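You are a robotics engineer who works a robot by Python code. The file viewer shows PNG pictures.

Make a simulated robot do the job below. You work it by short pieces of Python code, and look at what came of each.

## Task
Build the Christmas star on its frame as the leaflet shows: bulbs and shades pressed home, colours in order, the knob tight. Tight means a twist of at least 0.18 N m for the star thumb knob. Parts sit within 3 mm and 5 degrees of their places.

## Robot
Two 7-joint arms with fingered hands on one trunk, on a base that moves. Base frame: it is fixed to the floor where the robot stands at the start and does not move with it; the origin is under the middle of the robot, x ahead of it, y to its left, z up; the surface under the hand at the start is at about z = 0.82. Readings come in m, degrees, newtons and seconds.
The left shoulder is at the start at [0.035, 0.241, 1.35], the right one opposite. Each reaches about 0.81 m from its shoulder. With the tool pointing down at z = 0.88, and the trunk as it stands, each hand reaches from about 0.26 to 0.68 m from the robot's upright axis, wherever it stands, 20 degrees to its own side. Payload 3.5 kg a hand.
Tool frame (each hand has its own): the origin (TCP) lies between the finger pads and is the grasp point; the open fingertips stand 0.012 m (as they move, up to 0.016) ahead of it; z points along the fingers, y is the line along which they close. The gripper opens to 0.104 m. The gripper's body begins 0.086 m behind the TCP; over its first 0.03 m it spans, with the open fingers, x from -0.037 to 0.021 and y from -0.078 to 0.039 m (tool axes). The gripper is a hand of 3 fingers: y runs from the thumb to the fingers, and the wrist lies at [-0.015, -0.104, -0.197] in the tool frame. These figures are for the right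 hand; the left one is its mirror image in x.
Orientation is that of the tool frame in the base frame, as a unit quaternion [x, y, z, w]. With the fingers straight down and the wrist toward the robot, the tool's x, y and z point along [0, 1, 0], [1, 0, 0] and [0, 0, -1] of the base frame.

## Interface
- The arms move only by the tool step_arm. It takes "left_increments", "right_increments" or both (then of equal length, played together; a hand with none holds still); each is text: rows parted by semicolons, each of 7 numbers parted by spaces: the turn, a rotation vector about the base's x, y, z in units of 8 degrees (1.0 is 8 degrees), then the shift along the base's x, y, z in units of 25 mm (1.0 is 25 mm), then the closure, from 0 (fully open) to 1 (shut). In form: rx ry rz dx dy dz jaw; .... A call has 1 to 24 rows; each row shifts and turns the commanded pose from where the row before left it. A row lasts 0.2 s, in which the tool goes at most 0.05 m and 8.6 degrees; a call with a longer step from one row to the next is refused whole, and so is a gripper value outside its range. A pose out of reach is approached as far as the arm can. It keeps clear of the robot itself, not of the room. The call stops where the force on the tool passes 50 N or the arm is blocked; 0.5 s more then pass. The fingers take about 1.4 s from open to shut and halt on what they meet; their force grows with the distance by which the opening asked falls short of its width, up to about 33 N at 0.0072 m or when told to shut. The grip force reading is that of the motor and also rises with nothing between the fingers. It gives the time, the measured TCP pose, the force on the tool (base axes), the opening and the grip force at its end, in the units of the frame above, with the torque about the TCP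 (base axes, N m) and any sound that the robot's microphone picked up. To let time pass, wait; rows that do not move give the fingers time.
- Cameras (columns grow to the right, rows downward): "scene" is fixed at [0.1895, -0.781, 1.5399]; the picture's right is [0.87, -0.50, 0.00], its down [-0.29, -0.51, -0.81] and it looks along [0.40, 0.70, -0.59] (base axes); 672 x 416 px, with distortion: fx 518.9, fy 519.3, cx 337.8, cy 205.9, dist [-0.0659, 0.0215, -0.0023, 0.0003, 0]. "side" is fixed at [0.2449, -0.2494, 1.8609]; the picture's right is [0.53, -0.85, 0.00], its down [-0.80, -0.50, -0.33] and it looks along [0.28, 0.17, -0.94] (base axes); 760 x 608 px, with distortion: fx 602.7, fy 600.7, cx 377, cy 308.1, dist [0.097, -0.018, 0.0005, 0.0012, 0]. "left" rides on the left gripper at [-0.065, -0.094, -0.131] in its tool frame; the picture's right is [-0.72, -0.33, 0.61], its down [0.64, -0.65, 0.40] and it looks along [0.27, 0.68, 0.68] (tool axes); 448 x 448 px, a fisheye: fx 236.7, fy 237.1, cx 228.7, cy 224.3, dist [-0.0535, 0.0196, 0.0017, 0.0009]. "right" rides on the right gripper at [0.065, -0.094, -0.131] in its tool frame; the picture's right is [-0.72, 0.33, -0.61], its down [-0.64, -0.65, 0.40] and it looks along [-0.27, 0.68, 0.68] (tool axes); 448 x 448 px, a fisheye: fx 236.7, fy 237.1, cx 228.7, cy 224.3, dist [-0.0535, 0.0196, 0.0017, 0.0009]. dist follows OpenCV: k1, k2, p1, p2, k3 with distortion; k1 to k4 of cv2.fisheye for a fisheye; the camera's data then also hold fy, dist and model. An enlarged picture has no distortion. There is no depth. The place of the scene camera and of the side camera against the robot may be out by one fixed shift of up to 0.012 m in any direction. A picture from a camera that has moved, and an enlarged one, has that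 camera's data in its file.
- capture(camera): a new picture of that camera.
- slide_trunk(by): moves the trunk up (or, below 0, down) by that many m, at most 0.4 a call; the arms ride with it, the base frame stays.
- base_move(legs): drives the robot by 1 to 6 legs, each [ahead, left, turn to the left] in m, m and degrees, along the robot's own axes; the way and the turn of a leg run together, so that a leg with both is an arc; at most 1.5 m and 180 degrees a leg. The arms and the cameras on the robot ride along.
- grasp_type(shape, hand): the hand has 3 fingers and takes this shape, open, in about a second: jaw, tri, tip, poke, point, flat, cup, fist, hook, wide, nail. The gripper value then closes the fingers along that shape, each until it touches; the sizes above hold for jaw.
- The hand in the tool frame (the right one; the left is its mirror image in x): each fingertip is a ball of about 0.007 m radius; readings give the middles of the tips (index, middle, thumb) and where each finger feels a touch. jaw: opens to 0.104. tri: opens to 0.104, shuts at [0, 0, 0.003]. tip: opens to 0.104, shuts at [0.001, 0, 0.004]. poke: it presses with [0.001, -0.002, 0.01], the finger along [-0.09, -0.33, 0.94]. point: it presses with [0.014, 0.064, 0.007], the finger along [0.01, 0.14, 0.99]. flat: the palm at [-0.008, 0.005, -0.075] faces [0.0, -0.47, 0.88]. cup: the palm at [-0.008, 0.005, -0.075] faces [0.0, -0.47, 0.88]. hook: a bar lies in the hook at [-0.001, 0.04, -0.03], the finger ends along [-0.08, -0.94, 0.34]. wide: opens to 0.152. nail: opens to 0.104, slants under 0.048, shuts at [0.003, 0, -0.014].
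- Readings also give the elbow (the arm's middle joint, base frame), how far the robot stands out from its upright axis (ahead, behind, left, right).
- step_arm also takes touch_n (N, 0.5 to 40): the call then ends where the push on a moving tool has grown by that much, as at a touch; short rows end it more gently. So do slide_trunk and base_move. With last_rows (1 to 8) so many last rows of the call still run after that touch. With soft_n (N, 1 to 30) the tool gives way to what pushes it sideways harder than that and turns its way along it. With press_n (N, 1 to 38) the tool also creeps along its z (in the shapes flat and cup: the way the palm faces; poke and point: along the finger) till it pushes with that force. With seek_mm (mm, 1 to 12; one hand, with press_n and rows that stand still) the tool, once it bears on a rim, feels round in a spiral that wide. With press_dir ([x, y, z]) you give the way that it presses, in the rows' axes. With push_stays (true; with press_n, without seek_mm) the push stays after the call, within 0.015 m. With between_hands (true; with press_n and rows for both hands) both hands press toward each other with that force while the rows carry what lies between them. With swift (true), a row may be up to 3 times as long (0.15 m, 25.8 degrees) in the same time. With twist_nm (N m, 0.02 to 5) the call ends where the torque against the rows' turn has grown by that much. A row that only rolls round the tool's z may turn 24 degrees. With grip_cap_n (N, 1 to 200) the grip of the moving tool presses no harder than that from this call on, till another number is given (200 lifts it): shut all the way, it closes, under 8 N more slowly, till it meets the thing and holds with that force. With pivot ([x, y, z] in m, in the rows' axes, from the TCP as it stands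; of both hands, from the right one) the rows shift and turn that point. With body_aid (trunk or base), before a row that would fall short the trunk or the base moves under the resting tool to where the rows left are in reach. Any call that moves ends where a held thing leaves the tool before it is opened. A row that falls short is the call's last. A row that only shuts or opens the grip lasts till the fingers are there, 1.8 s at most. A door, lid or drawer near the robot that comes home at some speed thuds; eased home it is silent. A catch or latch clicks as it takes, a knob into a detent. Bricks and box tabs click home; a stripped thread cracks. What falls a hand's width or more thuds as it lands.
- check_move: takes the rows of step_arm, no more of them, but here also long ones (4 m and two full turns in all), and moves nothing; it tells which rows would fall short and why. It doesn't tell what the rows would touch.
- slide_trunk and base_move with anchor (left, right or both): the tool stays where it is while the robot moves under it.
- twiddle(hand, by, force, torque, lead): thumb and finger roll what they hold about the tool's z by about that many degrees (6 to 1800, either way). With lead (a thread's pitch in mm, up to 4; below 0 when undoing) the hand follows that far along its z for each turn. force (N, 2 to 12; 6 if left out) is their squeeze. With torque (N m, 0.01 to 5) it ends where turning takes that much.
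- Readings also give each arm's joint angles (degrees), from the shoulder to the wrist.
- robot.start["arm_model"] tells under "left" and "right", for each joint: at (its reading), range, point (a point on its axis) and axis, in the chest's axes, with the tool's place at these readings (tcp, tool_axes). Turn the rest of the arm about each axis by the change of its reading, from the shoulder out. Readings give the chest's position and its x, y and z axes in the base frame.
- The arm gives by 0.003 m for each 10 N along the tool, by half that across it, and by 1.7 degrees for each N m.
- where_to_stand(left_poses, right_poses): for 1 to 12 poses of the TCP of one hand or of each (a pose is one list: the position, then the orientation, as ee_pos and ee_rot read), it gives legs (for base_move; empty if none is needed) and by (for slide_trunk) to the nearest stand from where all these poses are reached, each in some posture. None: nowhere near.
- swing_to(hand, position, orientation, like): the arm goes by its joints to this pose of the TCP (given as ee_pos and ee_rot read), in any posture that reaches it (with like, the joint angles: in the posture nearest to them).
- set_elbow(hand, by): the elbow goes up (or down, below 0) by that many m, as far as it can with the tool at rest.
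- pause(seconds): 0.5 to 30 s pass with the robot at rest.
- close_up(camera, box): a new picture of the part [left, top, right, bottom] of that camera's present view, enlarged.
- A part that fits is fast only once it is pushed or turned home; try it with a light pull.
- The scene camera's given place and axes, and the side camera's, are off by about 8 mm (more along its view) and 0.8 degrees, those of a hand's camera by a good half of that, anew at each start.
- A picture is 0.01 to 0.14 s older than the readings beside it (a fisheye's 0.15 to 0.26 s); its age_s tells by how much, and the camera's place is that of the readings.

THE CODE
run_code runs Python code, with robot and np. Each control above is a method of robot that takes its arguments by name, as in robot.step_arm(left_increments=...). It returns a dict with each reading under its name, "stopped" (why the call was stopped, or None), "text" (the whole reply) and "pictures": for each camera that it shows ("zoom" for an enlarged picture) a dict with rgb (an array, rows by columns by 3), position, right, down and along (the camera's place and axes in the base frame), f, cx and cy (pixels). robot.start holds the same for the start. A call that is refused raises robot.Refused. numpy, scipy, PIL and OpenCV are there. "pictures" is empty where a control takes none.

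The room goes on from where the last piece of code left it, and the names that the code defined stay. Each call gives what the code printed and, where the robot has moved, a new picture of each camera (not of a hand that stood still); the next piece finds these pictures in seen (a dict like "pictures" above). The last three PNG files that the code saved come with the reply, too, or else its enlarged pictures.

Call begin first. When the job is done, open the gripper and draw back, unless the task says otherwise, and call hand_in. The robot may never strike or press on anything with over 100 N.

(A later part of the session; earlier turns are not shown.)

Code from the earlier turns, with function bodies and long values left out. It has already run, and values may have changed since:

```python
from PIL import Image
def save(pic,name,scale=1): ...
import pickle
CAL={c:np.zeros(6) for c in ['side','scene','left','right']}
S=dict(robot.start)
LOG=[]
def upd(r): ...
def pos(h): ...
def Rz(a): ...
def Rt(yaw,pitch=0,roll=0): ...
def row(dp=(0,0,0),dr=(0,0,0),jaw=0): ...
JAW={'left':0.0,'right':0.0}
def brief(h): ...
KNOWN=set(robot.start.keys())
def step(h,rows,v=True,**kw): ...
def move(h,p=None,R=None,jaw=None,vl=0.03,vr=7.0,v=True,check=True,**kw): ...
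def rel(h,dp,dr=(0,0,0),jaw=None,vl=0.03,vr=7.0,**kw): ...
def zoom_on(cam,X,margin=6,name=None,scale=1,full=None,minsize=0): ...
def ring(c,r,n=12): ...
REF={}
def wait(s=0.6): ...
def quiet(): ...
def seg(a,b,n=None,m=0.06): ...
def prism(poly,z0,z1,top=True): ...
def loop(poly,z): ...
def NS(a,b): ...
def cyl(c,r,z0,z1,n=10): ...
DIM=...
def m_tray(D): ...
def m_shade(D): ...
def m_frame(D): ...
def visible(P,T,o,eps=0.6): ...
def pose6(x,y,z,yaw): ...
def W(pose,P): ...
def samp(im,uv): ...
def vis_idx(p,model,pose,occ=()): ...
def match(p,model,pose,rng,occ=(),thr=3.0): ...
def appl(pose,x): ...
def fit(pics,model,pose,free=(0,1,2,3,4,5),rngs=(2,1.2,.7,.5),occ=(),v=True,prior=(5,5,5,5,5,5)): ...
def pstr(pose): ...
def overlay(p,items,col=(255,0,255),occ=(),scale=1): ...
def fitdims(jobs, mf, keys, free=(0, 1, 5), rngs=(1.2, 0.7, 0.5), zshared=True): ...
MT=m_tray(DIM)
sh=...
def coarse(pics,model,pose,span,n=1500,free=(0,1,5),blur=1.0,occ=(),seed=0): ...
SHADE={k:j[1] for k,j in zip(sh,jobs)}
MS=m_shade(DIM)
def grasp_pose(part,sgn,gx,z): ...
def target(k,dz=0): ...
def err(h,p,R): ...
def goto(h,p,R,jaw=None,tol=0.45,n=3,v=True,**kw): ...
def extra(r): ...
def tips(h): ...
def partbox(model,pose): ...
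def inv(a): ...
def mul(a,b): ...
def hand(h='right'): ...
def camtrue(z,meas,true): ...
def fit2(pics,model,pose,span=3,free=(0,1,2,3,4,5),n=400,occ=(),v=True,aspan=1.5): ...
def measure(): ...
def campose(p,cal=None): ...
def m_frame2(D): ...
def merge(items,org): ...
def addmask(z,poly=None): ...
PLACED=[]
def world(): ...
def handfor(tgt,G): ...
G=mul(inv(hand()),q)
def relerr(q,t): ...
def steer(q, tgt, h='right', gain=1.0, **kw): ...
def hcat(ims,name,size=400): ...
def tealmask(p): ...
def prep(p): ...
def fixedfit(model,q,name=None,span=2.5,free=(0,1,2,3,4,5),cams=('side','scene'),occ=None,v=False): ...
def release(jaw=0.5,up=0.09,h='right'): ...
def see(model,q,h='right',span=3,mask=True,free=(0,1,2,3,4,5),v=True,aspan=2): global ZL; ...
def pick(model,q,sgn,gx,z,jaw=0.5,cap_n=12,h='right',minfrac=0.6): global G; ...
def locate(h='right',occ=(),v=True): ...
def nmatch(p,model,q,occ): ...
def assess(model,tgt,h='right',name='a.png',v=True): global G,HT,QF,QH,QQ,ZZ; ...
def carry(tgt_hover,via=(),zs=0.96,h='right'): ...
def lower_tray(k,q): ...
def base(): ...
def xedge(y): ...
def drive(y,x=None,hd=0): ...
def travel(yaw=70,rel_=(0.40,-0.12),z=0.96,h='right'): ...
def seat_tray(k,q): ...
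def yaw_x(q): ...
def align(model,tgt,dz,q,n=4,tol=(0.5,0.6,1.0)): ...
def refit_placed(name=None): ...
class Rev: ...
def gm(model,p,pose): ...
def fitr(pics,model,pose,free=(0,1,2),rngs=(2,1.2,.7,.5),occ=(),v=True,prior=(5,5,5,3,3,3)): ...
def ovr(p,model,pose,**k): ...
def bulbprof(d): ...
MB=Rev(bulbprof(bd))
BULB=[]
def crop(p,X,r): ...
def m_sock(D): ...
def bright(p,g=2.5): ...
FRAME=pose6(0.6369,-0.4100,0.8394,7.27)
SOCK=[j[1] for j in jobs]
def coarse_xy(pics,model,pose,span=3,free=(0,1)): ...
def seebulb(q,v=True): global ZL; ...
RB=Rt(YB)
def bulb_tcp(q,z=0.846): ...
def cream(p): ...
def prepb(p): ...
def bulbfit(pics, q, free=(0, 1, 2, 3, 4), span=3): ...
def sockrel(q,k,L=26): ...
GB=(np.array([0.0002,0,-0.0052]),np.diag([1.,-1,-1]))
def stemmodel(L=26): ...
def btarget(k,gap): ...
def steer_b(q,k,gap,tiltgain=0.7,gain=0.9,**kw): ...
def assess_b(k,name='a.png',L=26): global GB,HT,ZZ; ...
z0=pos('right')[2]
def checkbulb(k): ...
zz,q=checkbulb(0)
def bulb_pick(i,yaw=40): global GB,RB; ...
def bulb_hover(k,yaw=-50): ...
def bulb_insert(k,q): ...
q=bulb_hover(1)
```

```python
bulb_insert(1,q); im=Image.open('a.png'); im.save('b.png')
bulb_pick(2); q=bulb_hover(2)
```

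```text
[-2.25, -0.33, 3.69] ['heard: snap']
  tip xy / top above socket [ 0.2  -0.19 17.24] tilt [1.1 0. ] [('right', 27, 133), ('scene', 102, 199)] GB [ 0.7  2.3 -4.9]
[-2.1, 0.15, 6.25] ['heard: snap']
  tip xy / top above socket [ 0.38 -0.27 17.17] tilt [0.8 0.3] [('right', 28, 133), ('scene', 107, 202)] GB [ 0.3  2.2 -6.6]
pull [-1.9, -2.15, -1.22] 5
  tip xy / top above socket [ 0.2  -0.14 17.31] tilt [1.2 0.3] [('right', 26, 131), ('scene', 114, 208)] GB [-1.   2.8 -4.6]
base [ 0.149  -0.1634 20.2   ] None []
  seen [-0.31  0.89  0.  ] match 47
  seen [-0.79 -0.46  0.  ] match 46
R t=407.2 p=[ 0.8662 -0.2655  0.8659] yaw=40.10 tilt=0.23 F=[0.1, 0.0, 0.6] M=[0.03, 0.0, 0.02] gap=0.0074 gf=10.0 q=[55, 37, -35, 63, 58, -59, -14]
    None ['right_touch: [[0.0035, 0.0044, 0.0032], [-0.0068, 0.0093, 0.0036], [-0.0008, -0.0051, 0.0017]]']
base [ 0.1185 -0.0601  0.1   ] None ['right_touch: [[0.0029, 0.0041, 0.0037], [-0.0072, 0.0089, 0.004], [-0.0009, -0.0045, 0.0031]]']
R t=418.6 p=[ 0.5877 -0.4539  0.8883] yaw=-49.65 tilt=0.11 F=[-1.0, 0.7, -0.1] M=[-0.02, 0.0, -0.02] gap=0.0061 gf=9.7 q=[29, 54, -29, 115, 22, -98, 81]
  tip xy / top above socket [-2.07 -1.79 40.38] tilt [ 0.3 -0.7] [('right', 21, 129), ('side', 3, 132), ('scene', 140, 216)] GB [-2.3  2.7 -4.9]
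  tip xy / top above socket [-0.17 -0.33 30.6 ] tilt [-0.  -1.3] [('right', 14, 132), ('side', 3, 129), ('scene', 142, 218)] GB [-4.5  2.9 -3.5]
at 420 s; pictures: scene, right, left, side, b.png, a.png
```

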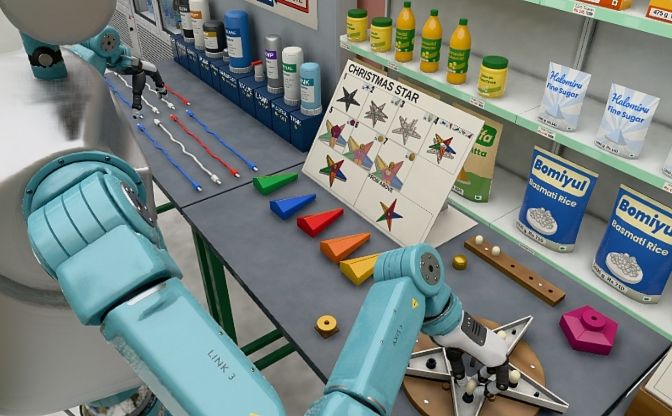

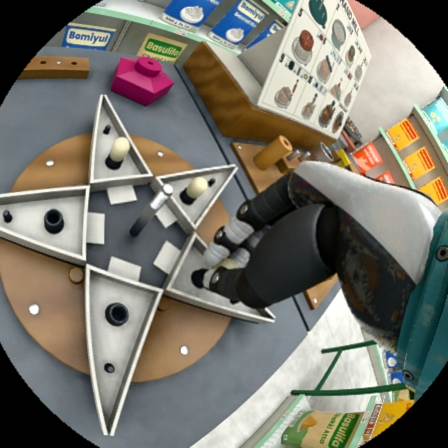

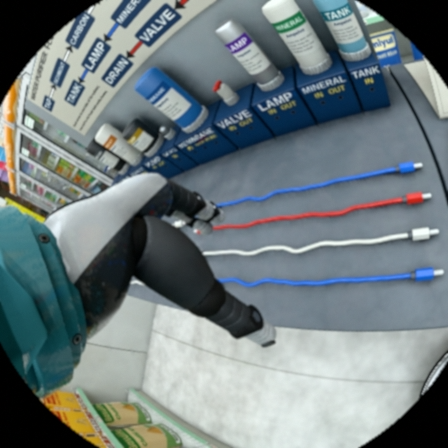

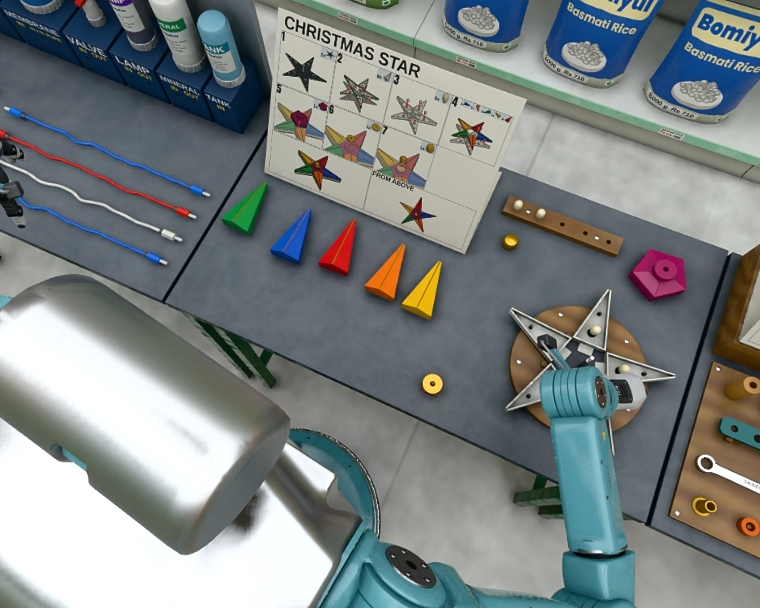

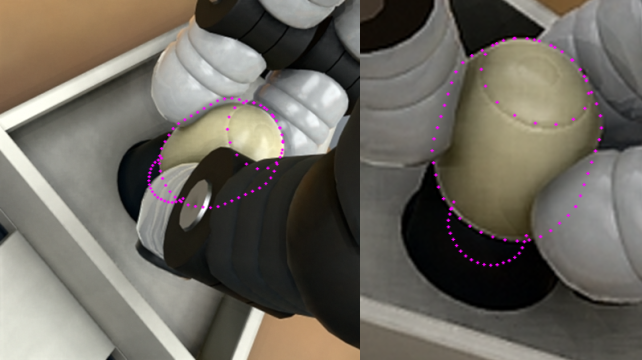

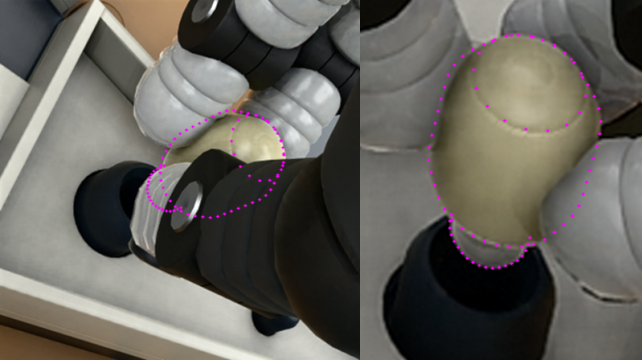

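```python
bulb_insert(2,q); im=Image.open('a.png'); im.save('b.png')
bulb_pick(1); q=bulb_hover(3)
```

```text
[-0.05, 0.05, 0.56] []
  tip xy / top above socket [ 0.63 -0.23 17.45] tilt [-0.1  0. ] [('right', 29, 127), ('side', 10, 135), ('scene', 130, 213)] GB [-3.8  1.3 -4.4]
[-1.6, 0.19, 6.85] ['heard: snap']
  tip xy / top above socket [ 0.58 -0.04 17.01] tilt [ 0.1 -0.5] [('right', 27, 127), ('side', 8, 154), ('scene', 142, 217)] GB [-2.4  1.7 -5.8]
pull [0.15, 0.32, -1.59] 5
  tip xy / top above socket [ 0.58 -0.33 16.31] tilt [ 0.6 -0.3] [('right', 22, 123), ('side', 1, 120), ('scene', 139, 214)] GB [-2.1  3.7 -2.6]
base [ 0.1475 -0.1576 20.    ] None []
  seen [-0.03  0.66  0.  ] match 40
  seen [-0.04 -0.55  0.  ] match 44
R t=450.8 p=[ 0.864  -0.2234  0.8656] yaw=39.95 tilt=0.16 F=[-0.5, -0.3, 0.5] M=[0.01, 0.01, 0.0] gap=0.0079 gf=6.7 q=[56, 33, -36, 63, 54, -59, -10]
    None ['right_touch: [[0.005, 0.0058, 0.0036], [-0.0055, 0.0034, 0.0039], [0.0017, -0.008, 0.002]]']
base [ 0.1264 -0.0537  0.2   ] None ['right_touch: [[0.0045, 0.0053, 0.0044], [-0.0051, 0.0049, 0.004], [0.0007, -0.0074, 0.0013]]']
R t=461.8 p=[ 0.5781 -0.3792  0.888 ] yaw=-49.87 tilt=0.11 F=[-0.6, -0.2, -0.4] M=[0.02, -0.02, -0.04] gap=0.0076 gf=6.9 q=[42, 52, -50, 121, 23, -106, 97]
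  tip xy / top above socket [ 1.32  1.04 40.02] tilt [-0.6 -0.1] [('right', 81, 135), ('scene', 116, 220)] GB [ 1.8  0.2 -4.5]
  tip xy / top above socket [ 0.73 -0.26 29.54] tilt [-0.6  0.2] [('right', 76, 132), ('scene', 108, 205)] GB [ 1.1  2.1 -2.1]
at 463 s; pictures: scene, right, side, b.png, a.png
```

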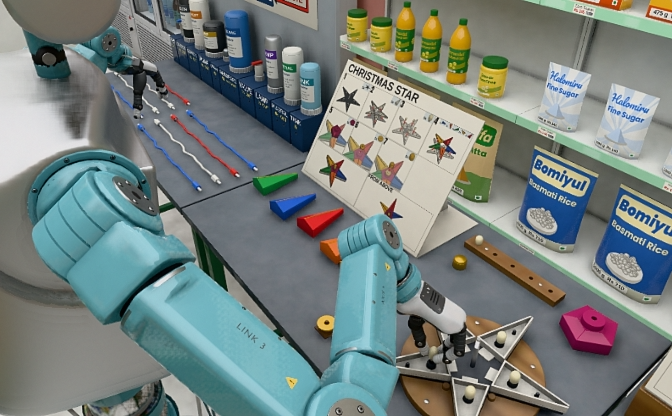

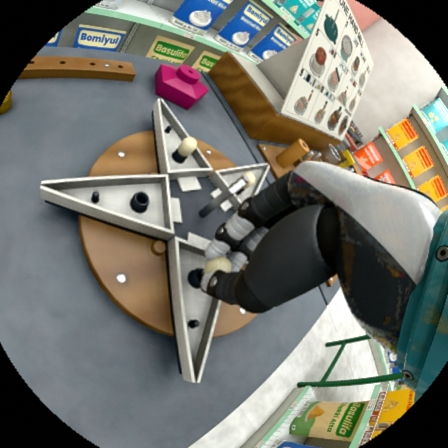

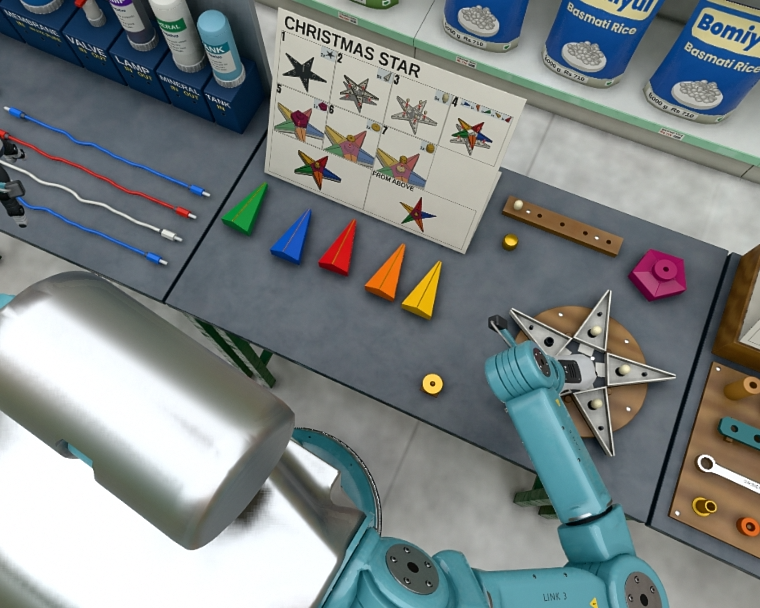

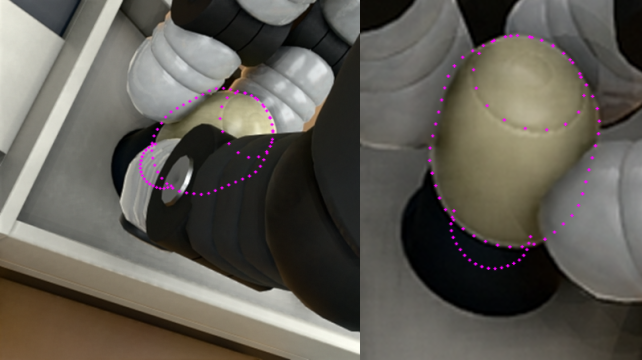

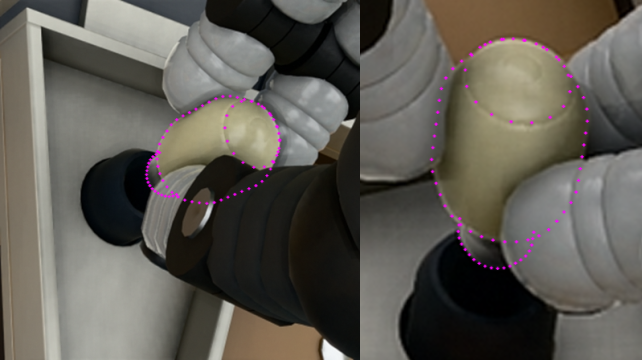

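```python
bulb_insert(3,q); im=Image.open('a.png'); im.save('b.png')
bulb_pick(0,45); q=bulb_hover(4)
```

```text
[0.11, -0.57, 1.96] []
  tip xy / top above socket [-0.19  0.23 16.72] tilt [-0.3 -0.9] [('right', 86, 131), ('scene', 88, 190)] GB [-0.7  0.8 -5. ]
[-0.31, -0.59, 5.93] ['heard: snap']
  tip xy / top above socket [-0.08 -0.17 16.8 ] tilt [ 0.6 -0.8] [('right', 87, 131), ('scene', 87, 189)] GB [ 1.  -0.1 -6.6]
pull [0.17, -0.16, -1.92] 5
  tip xy / top above socket [ 0.14  0.19 17.29] tilt [ 0.1 -0.5] [('right', 72, 132), ('scene', 88, 192)] GB [ 0.5  0.2 -4.4]
base [ 0.1498 -0.1657 20.1   ] None []
  seen [-1.15  0.88  0.  ] match 46
  seen [-1.23 -0.98  0.  ] match 48
R t=493.9 p=[ 0.8587 -0.1782  0.8669] yaw=44.97 tilt=0.23 F=[0.0, 0.4, -0.6] M=[-0.02, 0.0, 0.0] gap=0.0051 gf=9.4 q=[65, 31, -53, 58, 62, -54, -9]
    None ['right_touch: [[0.0057, 0.0059, 0.003], [-0.0055, 0.0063, 0.0043], [0.0003, -0.0069, 0.0035]]']
base [ 0.1143 -0.0595  0.3   ] None ['right_touch: [[0.0046, 0.0051, 0.0034], [-0.0063, 0.0061, 0.0036], [-0.0002, -0.0075, 0.0025]]']
R t=504.8 p=[ 0.6511 -0.3457  0.8896] yaw=-49.65 tilt=0.11 F=[0.5, -1.1, 0.7] M=[0.0, 0.0, -0.01] gap=0.0051 gf=9.7 q=[53, 39, -54, 102, 21, -104, 91]
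  tip xy / top above socket [ 2.25 -0.45 40.6 ] tilt [-2.1  0.3] [('right', 39, 138), ('scene', 97, 191)] GB [-1.8 -0.4 -2.9]
  tip xy / top above socket [-0.39 -0.58 30.02] tilt [-0.5  0.3] [('right', 46, 144), ('scene', 104, 192)] GB [-0.7  2.1 -4.7]
at 506 s; pictures: scene, right, left, side, b.png, a.png
```

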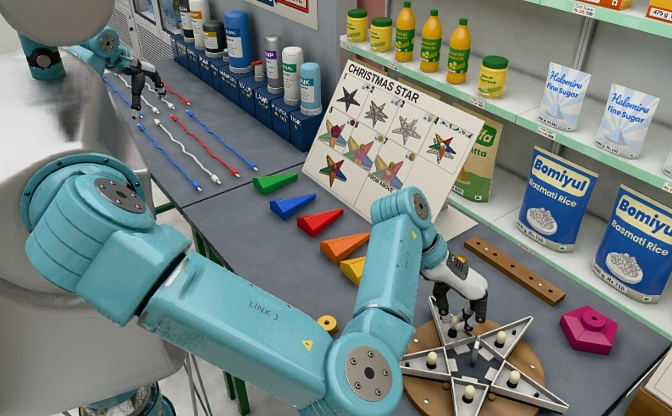

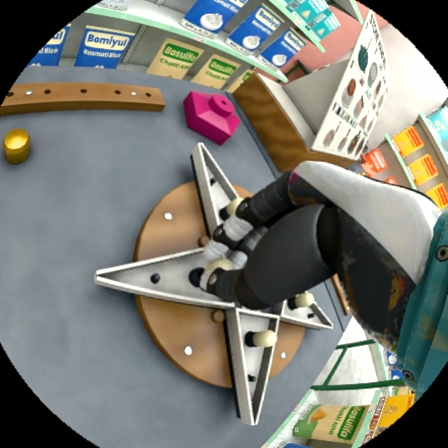

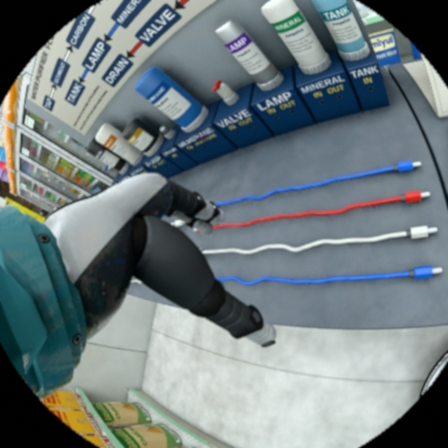

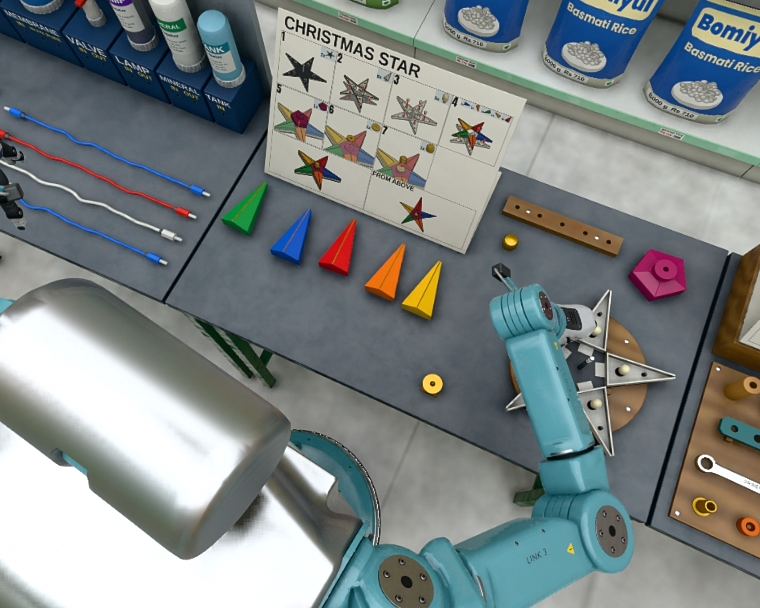

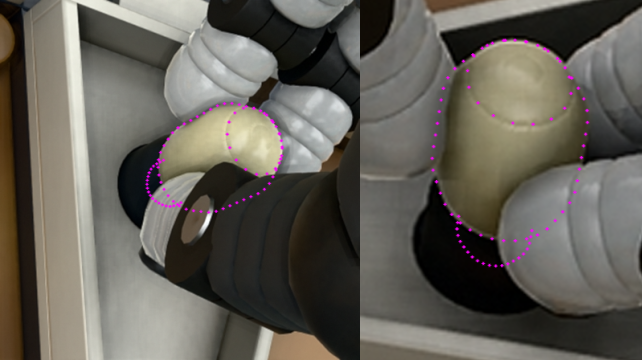

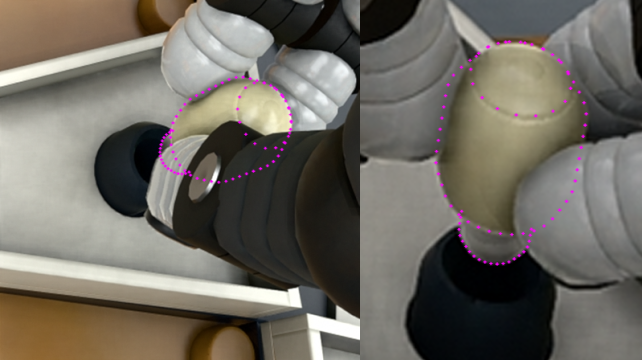

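```python
bulb_insert(4,q)
travel(60,(0.40,-0.12)); r=upd(robot.grasp_type(shape='jaw',hand='right')); JAW['right']=0; drive(0.12); wait(.6)
for k in range(5): checkbulb(k)
refit_placed()
hcat([zoom_on(c,ring(FRAME[0],0.15),4) for c in('side','scene')],'a.png',500)
for k,(_,_,rk) in sh.items(): print(k,relerr(fit([tealmask(zoom_on(c,partbox(MS,SHADE[k]),8)) for c in('side','scene')],MS,SHADE[k],(0,1,5),v=False),SHADE[k]).round(2))
```

```text
[0.13, 0.59, 2.27] []
  tip xy / top above socket [ 0.3  -0.62 17.21] tilt [-0.6  0.9] [('right', 40, 140), ('scene', 85, 185)] GB [-0.9 -0.7 -3.7]
[-0.44, 0.61, 6.41] []
  tip xy / top above socket [ 0.25 -0.48 17.15] tilt [-0.2  0.5] [('right', 45, 137), ('scene', 97, 187)] GB [ 0.2 -1.7 -4.3]
pull [0.01, -0.09, -1.45] 4
  tip xy / top above socket [-0.25 -0.78 17.02] tilt [0.7 0.7] [('right', 68, 133), ('scene', 85, 186)] GB [-1.6  1.8 -4.2]
base [ 0.0933  0.1195 -0.2   ] None []
0 [ 0.01 -1.21 17.42] 2
1 [-0.09 -1.12 17.16] 2
2 [-0.06 -0.75 17.05] 2
3 [ 0.09 -0.75 17.21] 2
4 [ 0.22 -1.01 17.42] 2
1 tray [ 0.13 -0.77  0.15  0.01 -0.09 -0.06] [234, 222]
3 tray [-1.14  0.78  0.01  0.12  0.01  0.05] [257, 223]
0 tray [-0.66 -0.64  0.34 -0.6   0.05 -0.  ] [233, 228]
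2 tray [ 0.31 -0.26 -0.01  0.61  0.38 -0.5 ] [229, 156]
4 tray [-1.76 -0.61  0.44  0.02 -0.03  0.12] [222, 232]
green [ 0.1   0.02  0.   -0.03  0.    0.  ]
blue [0.1  0.01 0.   0.   0.   0.  ]
red [-0.09 -0.01  0.   -0.06  0.    0.  ]
orange [-0.06 -0.09  0.   -0.04  0.    0.  ]
yellow [-0.03 -0.07  0.   -0.03  0.    0.  ]
at 526 s; pictures: scene, right, left, side, a.png
```

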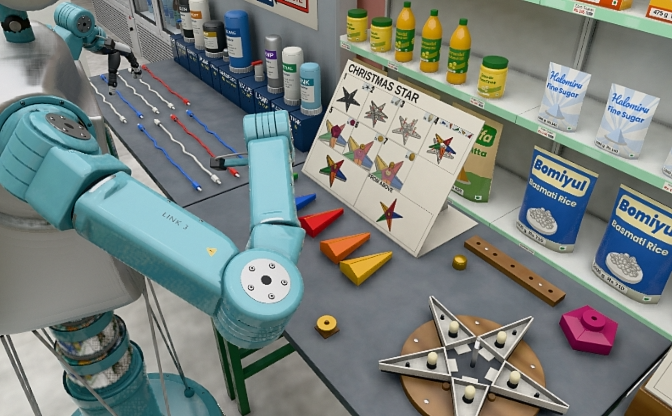

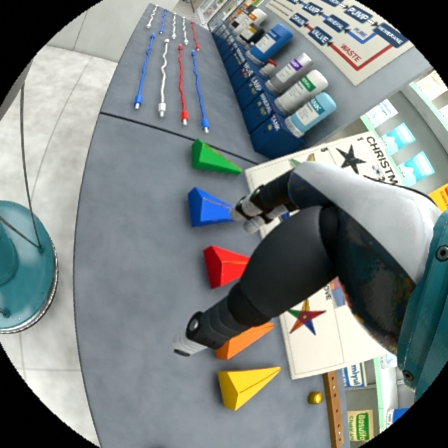

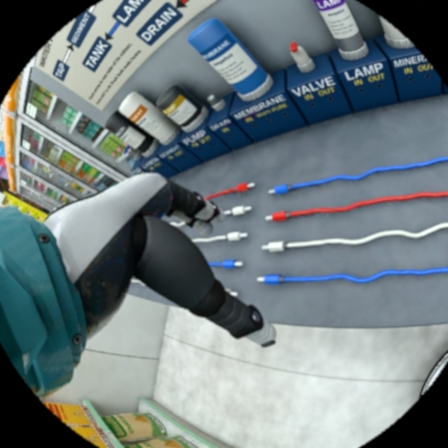

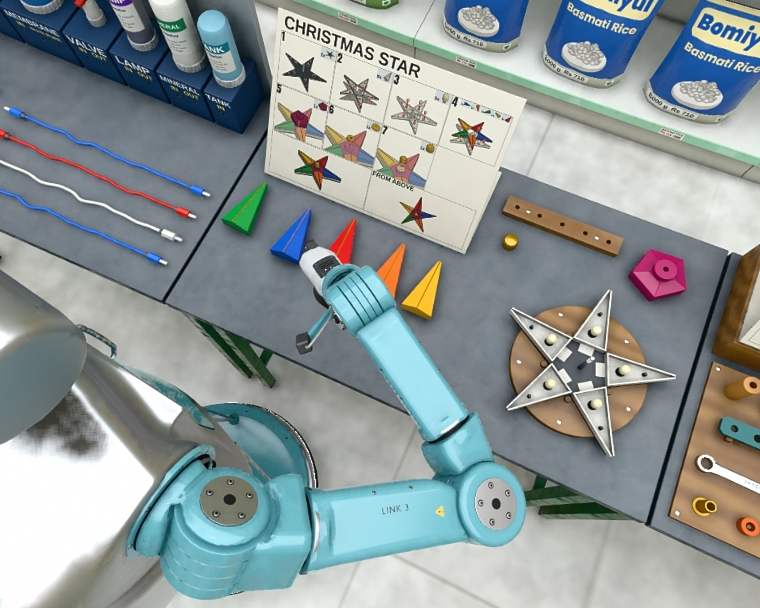

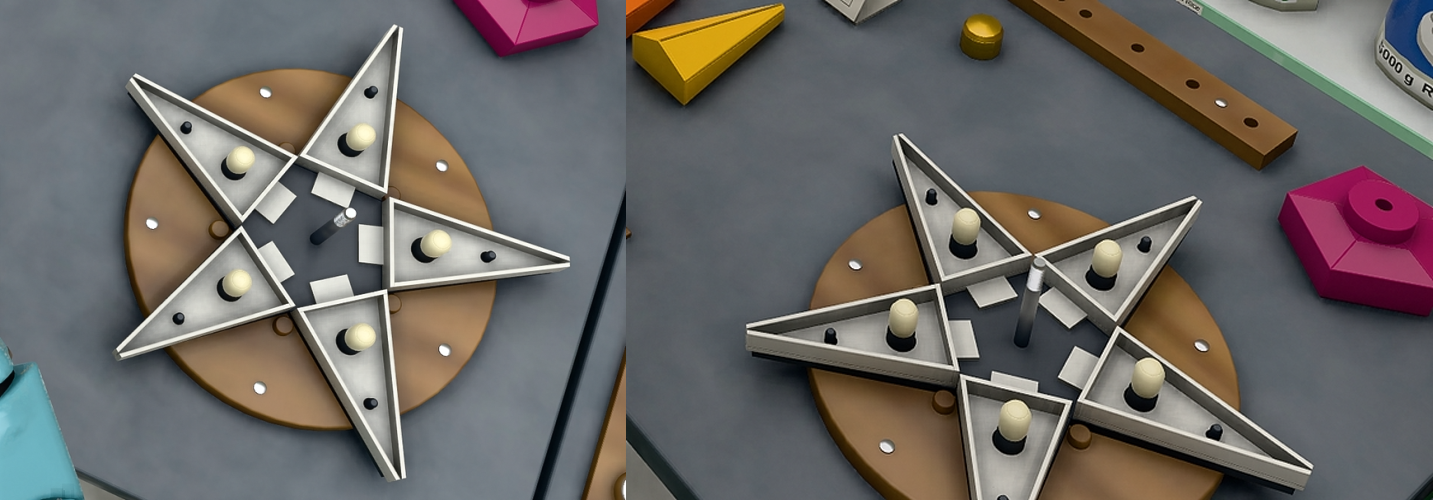

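```python
for l in LOG:
    hs=[x for x in l['text'].split('\n') if 'heard' in x]
    if hs: print(l['t'],hs,l['right_ee_pos'],l['right_wrist_force'])
for l in LOG:
    if 505<l['t']<517: print(l['t'],l['right_ee_pos'],l['right_wrist_force'],l.get('right_mean force'),l['right_grasp_force'])
```

```text
332.6 ['heard: snap'] [0.7022, -0.4021, 0.8655] [-1.3, 0.8, 2.1]
378.8 ['heard: snap'] [0.6653, -0.4689, 0.864] [-1.6, -0.2, 2.7]
424.1 ['heard: snap'] [0.5912, -0.4533, 0.864] [-2.7, 0.0, 8.3]
467.0 ['heard: snap'] [0.5786, -0.3809, 0.8633] [-0.7, -1.3, 7.6]
509.0 ['heard: snap'] [0.6498, -0.3461, 0.8653] [0.5, 1.2, 2.3]
505.3 [0.6483, -0.3451, 0.8777] [0.9, -0.3, -0.9] None 10.1
505.9 [0.6481, -0.3451, 0.8778] [0.2, -0.3, -0.1] [-0.06, -0.11, 0.19] 9.7
508.4 [0.6497, -0.3464, 0.8652] [-0.4, -0.1, 1.9] None 10.1
509.0 [0.6498, -0.3461, 0.8653] [0.5, 1.2, 2.3] [0.13, 0.59, 2.27] 9.8
510.2 [0.6502, -0.3459, 0.8648] [0.1, -0.2, 8.2] [-0.44, 0.61, 6.41] 9.9
510.7 [0.6502, -0.3459, 0.8648] [-0.4, 0.6, 7.9] [-0.06, 0.62, 7.62] 10.4
511.2 [0.6499, -0.3459, 0.865] [1.6, 0.4, 5.6] None 10.4
511.7 [0.6498, -0.3459, 0.865] [1.6, 0.5, 5.1] [1.97, 0.44, 6.11] 10.0
512.0 [0.6498, -0.3459, 0.8651] [1.4, 0.4, 3.6] None 10.3
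512.5 [0.6499, -0.346, 0.8651] [1.8, 1.9, 4.3] [0.95, 1.53, 4.2] 10.4
512.8 [0.6497, -0.3461, 0.8652] [0.5, 1.0, 3.1] None 10.3
513.4 [0.6496, -0.3462, 0.8653] [1.0, 1.8, 2.9] [1.23, 0.96, 2.19] 10.0
513.7 [0.6496, -0.3462, 0.8654] [1.6, 0.8, 1.3] None 9.8
514.2 [0.6496, -0.3462, 0.8654] [-0.2, 0.7, 0.2] [0.37, 0.31, 0.7] 10.1
514.8 [0.6494, -0.3461, 0.8657] [0.3, -1.3, -1.8] None 9.8
515.3 [0.6481, -0.3444, 0.8657] [-0.2, 0.8, -1.2] [0.01, -0.09, -1.45] 9.7
516.7 [0.6493, -0.3449, 0.8669] [-1.1, 0.2, -0.2] [-0.28, -0.01, -0.42] 0.0
at 526 s; pictures: none, as the robot has not moved
```

```python
FRAME=pose6(0.63675,-0.41105,0.8394,7.07)
TK={}
def kof(q): return int(np.argmin([np.linalg.norm(target(j)[0][:2]-q[0][:2]) for j in range(5)]))
def starget(k):
    q=[q for m,q in PLACED if m is MT and kof(q)==k][0]
    return (np.r_[q[0][:2],FRAME[0][2]+0.0135],Rz(yaw_x(q)))
pickle.dump(dict(CAL=CAL,DIM=DIM,FRAME=FRAME,SHADE=SHADE),open('state.pkl','wb'))
move('right',[0.56,0.12,0.94],Rt(98),v=False)
pick(MS,SHADE['blue'],1,11,0.8365,jaw=0.47)
```

```text
seen [-0.69  2.48 -0.12 -0.08  0.07 -0.33] match 86/101
  seen [-0.25 -1.51  0.48 -0.04  0.05 -0.06] match 69/69
  seen [-0.38 -0.6  -1.15  0.03 -0.06  0.15] match 59/59
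R t=534.5 p=[0.5747 0.1408 0.8351] yaw=99.06 tilt=0.26 F=[-0.1, 1.0, 0.0] M=[-0.01, 0.02, 0.01] gap=0.0552 gf=0.1 q=[61, 11, -64, 68, 82, -68, -56]
R t=537.7 p=[0.5763 0.1407 0.8638] yaw=99.06 tilt=0.26 F=[0.1, -0.1, 0.0] M=[-0.01, -0.03, 0.04] gap=0.0341 gf=12.2 q=[64, 13, -65, 73, 84, -70, -52]
    None ['right_touch: [[0.0075, 0.0209, 0.0038], [-0.01, 0.0173, 0.004], [0.0007, -0.021, 0.0033]]']
  seen [-1.07 -0.09  1.92  0.43 -1.75  1.13] match 60/60
  in hand p=[11.1 -0.1 10.7] yaw=179.64 pitch=1.78 roll=-179.35
at 538 s; pictures: scene, right, side, a.png
```

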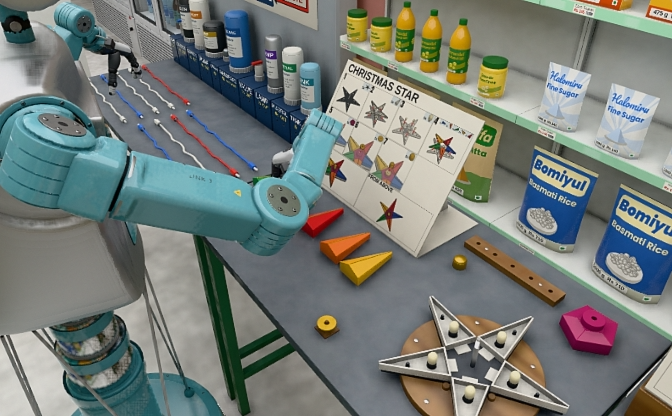

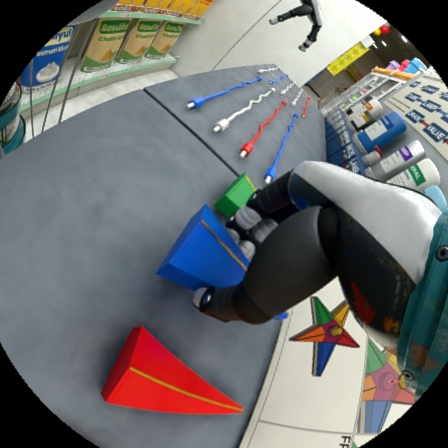

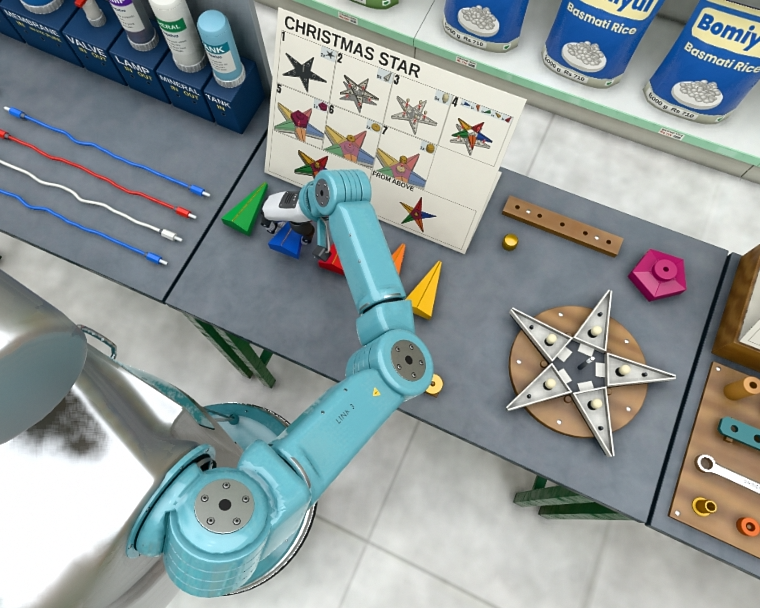

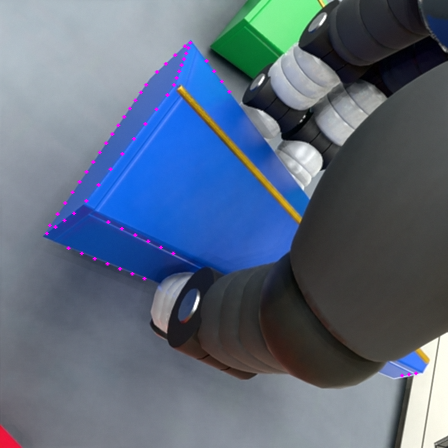

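```python
DIM.update(gz0=35.6,gz1=13.0,gw=0.8,sr1=12.2)
def m_shade2(D):
    E,T=m_shade(D); T=T.copy(); T[...,2]-=0.6*(T[...,2]>5)
    return np.vstack([E]+[seg((D['sx0'],s*D['gw'],D['gz0']),(D['sx1'],s*D['gw'],D['gz1']),30) for s in(1,-1)]),T
jobs=[[[REF['side',sh[k][2]],REF['scene',sh[k][2]]],SHADE[k]] for k in('green','blue','red','orange','yellow')]
fitdims(jobs,m_shade2,['gz0','gz1','gw','sr0','sh0','sh1','sw0','sw1','sx1'],rngs=(1,.6,.4)); MS=m_shade2(DIM)
q3,fr=see(MS,mul(hand(),G)); G=mul(inv(hand()),q3); print(pstr(G))
travel(60,(0.42,-0.18)); drive(-0.12)
T=starget(1); up=lambda T,dz:(T[0]+[0,0,dz/1000],T[1])
carry(up(T,30),zs=0.965); q=assess(MS,T)
```

```text
{'gz0': np.float64(35.84), 'gz1': np.float64(12.91), 'gw': np.float64(1.06), 'sr0': np.float64(35.5), 'sh0': np.float64(21.74), 'sh1': np.float64(11.04), 'sw0': np.float64(28.45), 'sw1': np.float64(2.99), 'sx1': np.float64(83.61)} med 0.05674088503350912
p=[567.6 249.2 823.6] yaw=3.78 pitch=0.00 roll=0.00
p=[566.1 139.  823.6] yaw=9.13 pitch=0.00 roll=0.00
p=[592.9  51.6 823.6] yaw=11.39 pitch=0.00 roll=0.00
p=[597.  -47.1 823.6] yaw=6.96 pitch=0.00 roll=0.00
p=[ 602.3 -121.1  823.6] yaw=6.67 pitch=0.00 roll=0.00
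  seen [-0.1  -0.64  0.93 -0.12 -0.11 -1.77] match 79/79
p=[11.3 -0.7  9.8] yaw=179.75 pitch=1.89 roll=178.88
base [ 0.1165 -0.1185  0.2   ] None ['right_touch: [[0.0067, 0.0195, 0.0047], [-0.0099, 0.0154, 0.004], [0.0012, -0.0226, 0.003]]']
R t=548.9 p=[ 0.6688 -0.4778  0.8916] yaw=25.15 tilt=2.23 F=[-0.6, 0.2, -0.4] M=[-0.02, -0.01, 0.02] gap=0.0330 gf=12.0 q=[49, 60, -45, 88, 75, -52, -8] [0.3086, -0.6105, 1.0945]
  hand : [-1.86 -0.78 26.75  0.83  1.81  0.62]  G p=[ 9.9 -2.  12.4] yaw=179.13 pitch=0.22 roll=179.54
  fixed: [-1.8  -1.27 26.99  0.78  1.61  0.07] [('side', 120), ('scene', 41)]
  joint: [-2.02 -1.35 27.39  0.79  1.75  0.31]
at 549 s; pictures: scene, right, left, side, a.png
```

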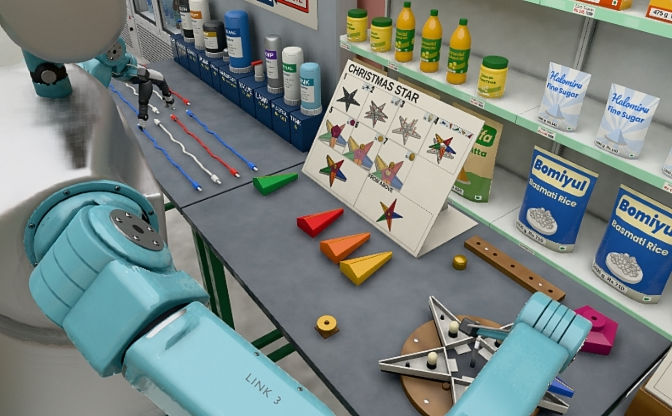

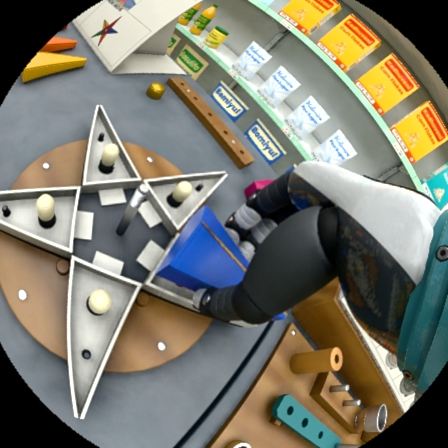

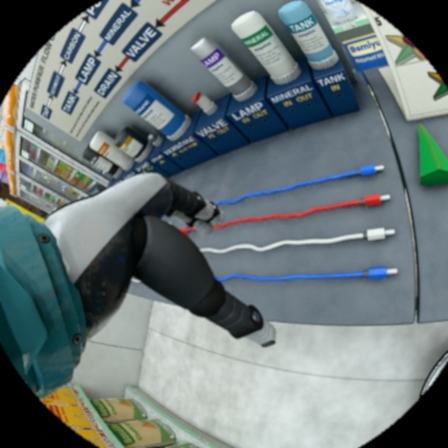

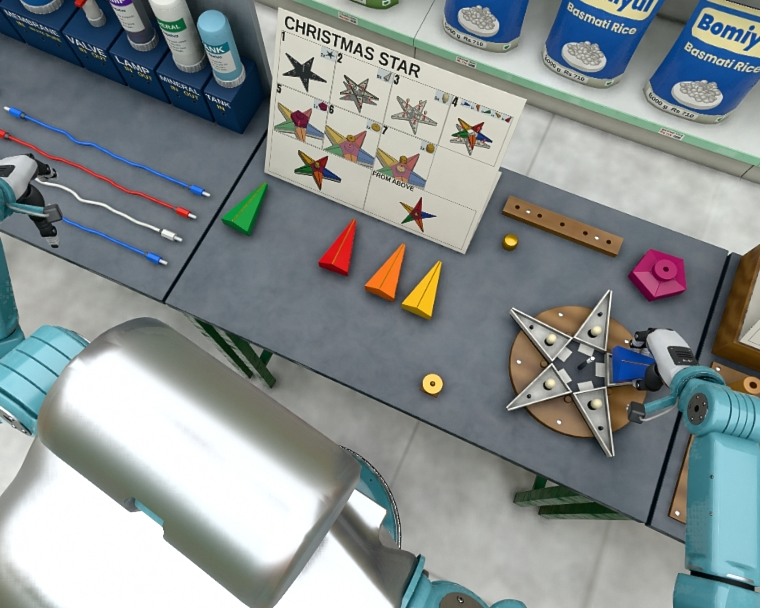

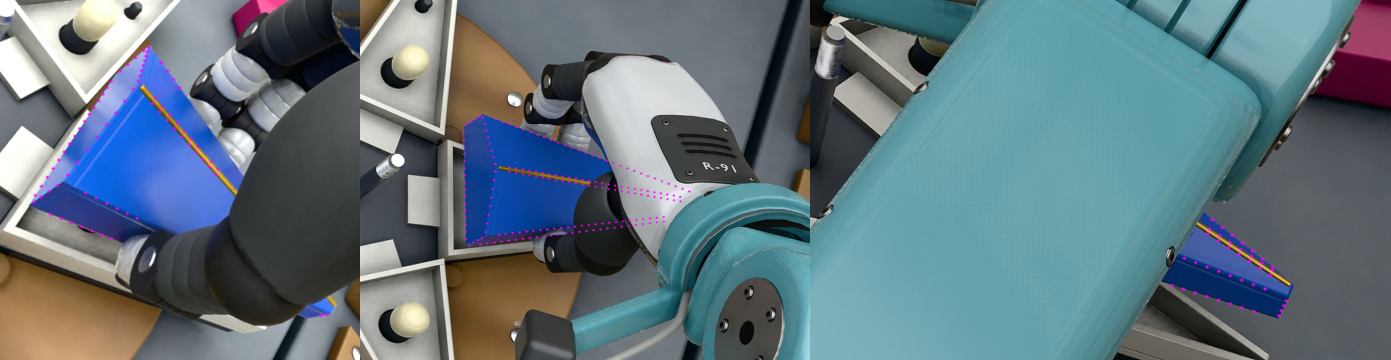

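```python
steer(q,up(T,16)); q=assess(MS,T); steer(q,up(T,7),touch_n=3); q=assess(MS,T); q=align(MS,T,7,q,tol=(0.45,0.45,0.9))
```

```text
hand : [-0.26  1.38 16.09 -0.15  0.53  0.85]  G p=[12.2 -2.2 12. ] yaw=179.24 pitch=0.05 roll=179.57
  fixed: [-0.25  0.91 16.51 -0.08  0.27  0.57] [('side', 118), ('scene', 52)]
  joint: [-0.48  0.8  16.91 -0.11  0.42  0.81]
  hand : [ 0.24  0.23  6.85 -0.15 -0.12 -0.04]  G p=[10.2 -1.5 11.6] yaw=179.19 pitch=0.41 roll=179.39
  fixed: [ 0.42  0.39  6.5  -0.07 -0.27 -0.1 ] [('side', 113), ('scene', 57)]
  joint: [ 0.32  0.33  6.7  -0.11 -0.2  -0.08]
  hand : [ 0.97 -0.48  6.62 -0.25 -0.13  0.02]  G p=[12.9 -0.1 12.6] yaw=179.22 pitch=0.33 roll=179.53
  fixed: [ 0.81 -0.79  7.01 -0.19 -0.17 -0.28] [('side', 112), ('scene', 55)]
  joint: [ 0.82 -0.75  7.03 -0.2  -0.18 -0.02]
  hand : [ 0.35  0.12  6.84  0.34 -0.15 -0.01]  G p=[12.3 -1.4 12.6] yaw=179.08 pitch=0.25 roll=179.34
  fixed: [ 0.51  0.31  6.35  0.45 -0.26 -0.17] [('side', 111), ('scene', 56)]
  joint: [ 0.46  0.26  6.54  0.37 -0.24 -0.12]
  hand : [-0.7  -0.57  7.84 -0.18  0.32 -0.31]  G p=[11.9 -1.1 11.9] yaw=179.11 pitch=-0.02 roll=179.49
  fixed: [-0.49 -0.35  7.49 -0.1   0.13 -0.44] [('side', 111), ('scene', 55)]
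  joint: [-0.55 -0.38  7.62 -0.13  0.14 -0.31]
  hand : [ 0.2   0.01  6.71 -0.17  0.16  0.34]  G p=[12.1 -2.5 11.4] yaw=179.19 pitch=0.34 roll=179.46
  fixed: [ 0.11  0.12  6.66 -0.05  0.17  0.25] [('side', 114), ('scene', 54)]
  joint: [ 0.28  0.18  6.49 -0.1   0.03  0.29]
align: not converged
at 556 s; pictures: scene, right, side, a.png
```

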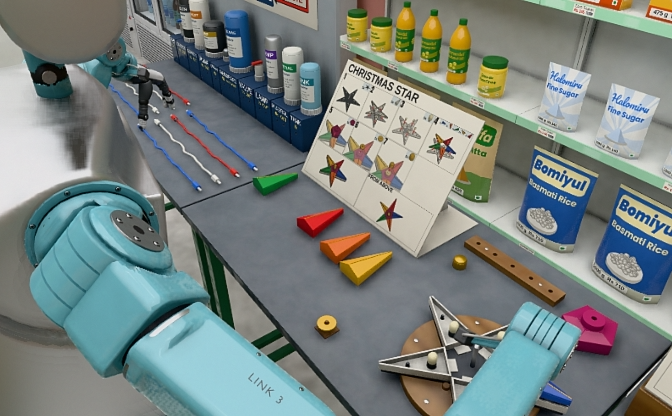

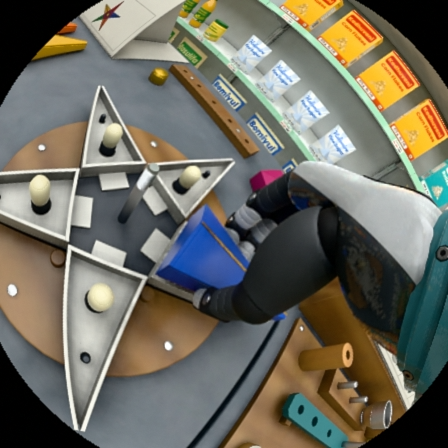

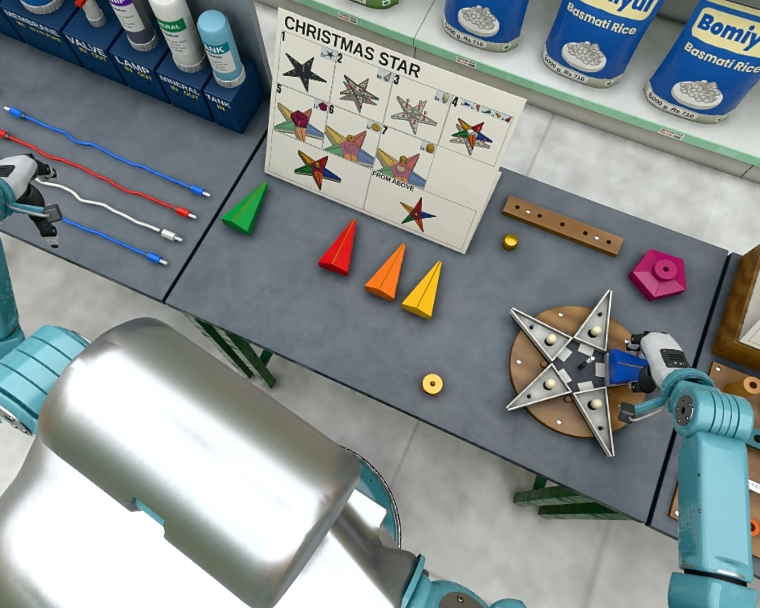

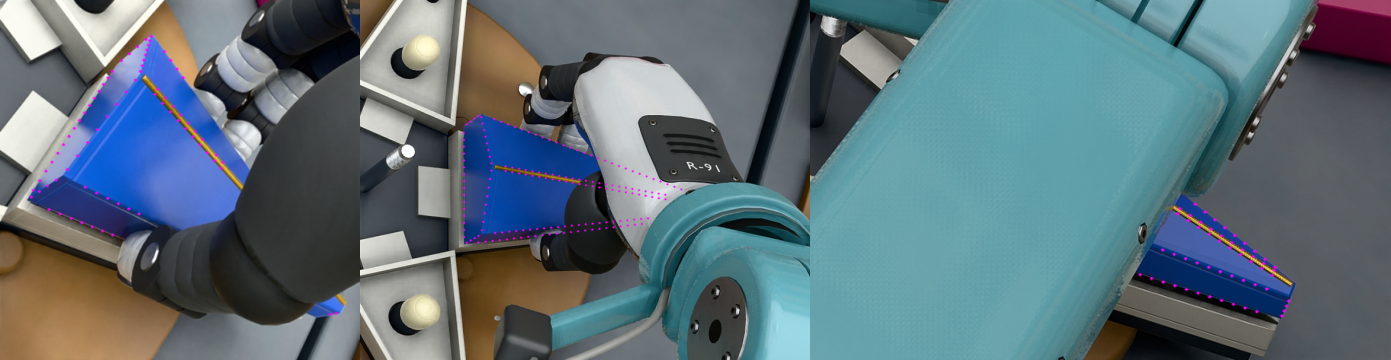

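```python
def upd(r):
    for k,v in r.items():
        if k not in('pictures',): S[k]=v
    LOG.append({k:v for k,v in r.items() if k!='pictures'})
    for x in r['text'].split('\n'):
        if 'heard' in x: print('   >>>',r.get('t'),x)
    return r
def extra(r):
    return [l for l in r['text'].split('\n') if l.split(':')[0] not in KNOWN and not any(w in l for w in('pictures','joints allow','heard','left_mean')) and l!=r['stopped']]
r=rel('right',[0,0,-0.009],vl=0.0015,touch_n=4); wait(.6); print(S['right_mean force']); q=assess(MS,T)
```

```text
>>> 558.5 heard: snap
R t=558.5 p=[ 0.6707 -0.4792  0.8651] yaw=24.24 tilt=0.81 F=[0.1, -0.1, 0.3] M=[0.02, -0.01, 0.01] gap=0.0330 gf=12.5 q=[48, 59, -49, 87, 71, -48, -6]
    stopped in row 7 (right hand): the force on the tool changed by as much as was asked; the commanded pose now lies on the row's line, as far along as the tool got ['right_touch: [[0.0061, 0.0202, 0.0032], [-0.0103, 0.017, 0.0036], [0.0011, -0.0218, 0.0031]]']
[0.08, -0.16, 0.92]
  hand : [ 0.17  0.3  -0.1  -0.11  0.06  0.41]  G p=[10.5 -2.2 11.7] yaw=179.07 pitch=0.37 roll=179.49
  fixed: [ 0.27  0.09 -0.28 -0.05 -0.08  0.16] [('side', 116), ('scene', 53)]
  joint: [ 0.05 -0.1   0.27 -0.17  0.03  0.14]
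at 559 s; pictures: scene, right, side, a.png
```

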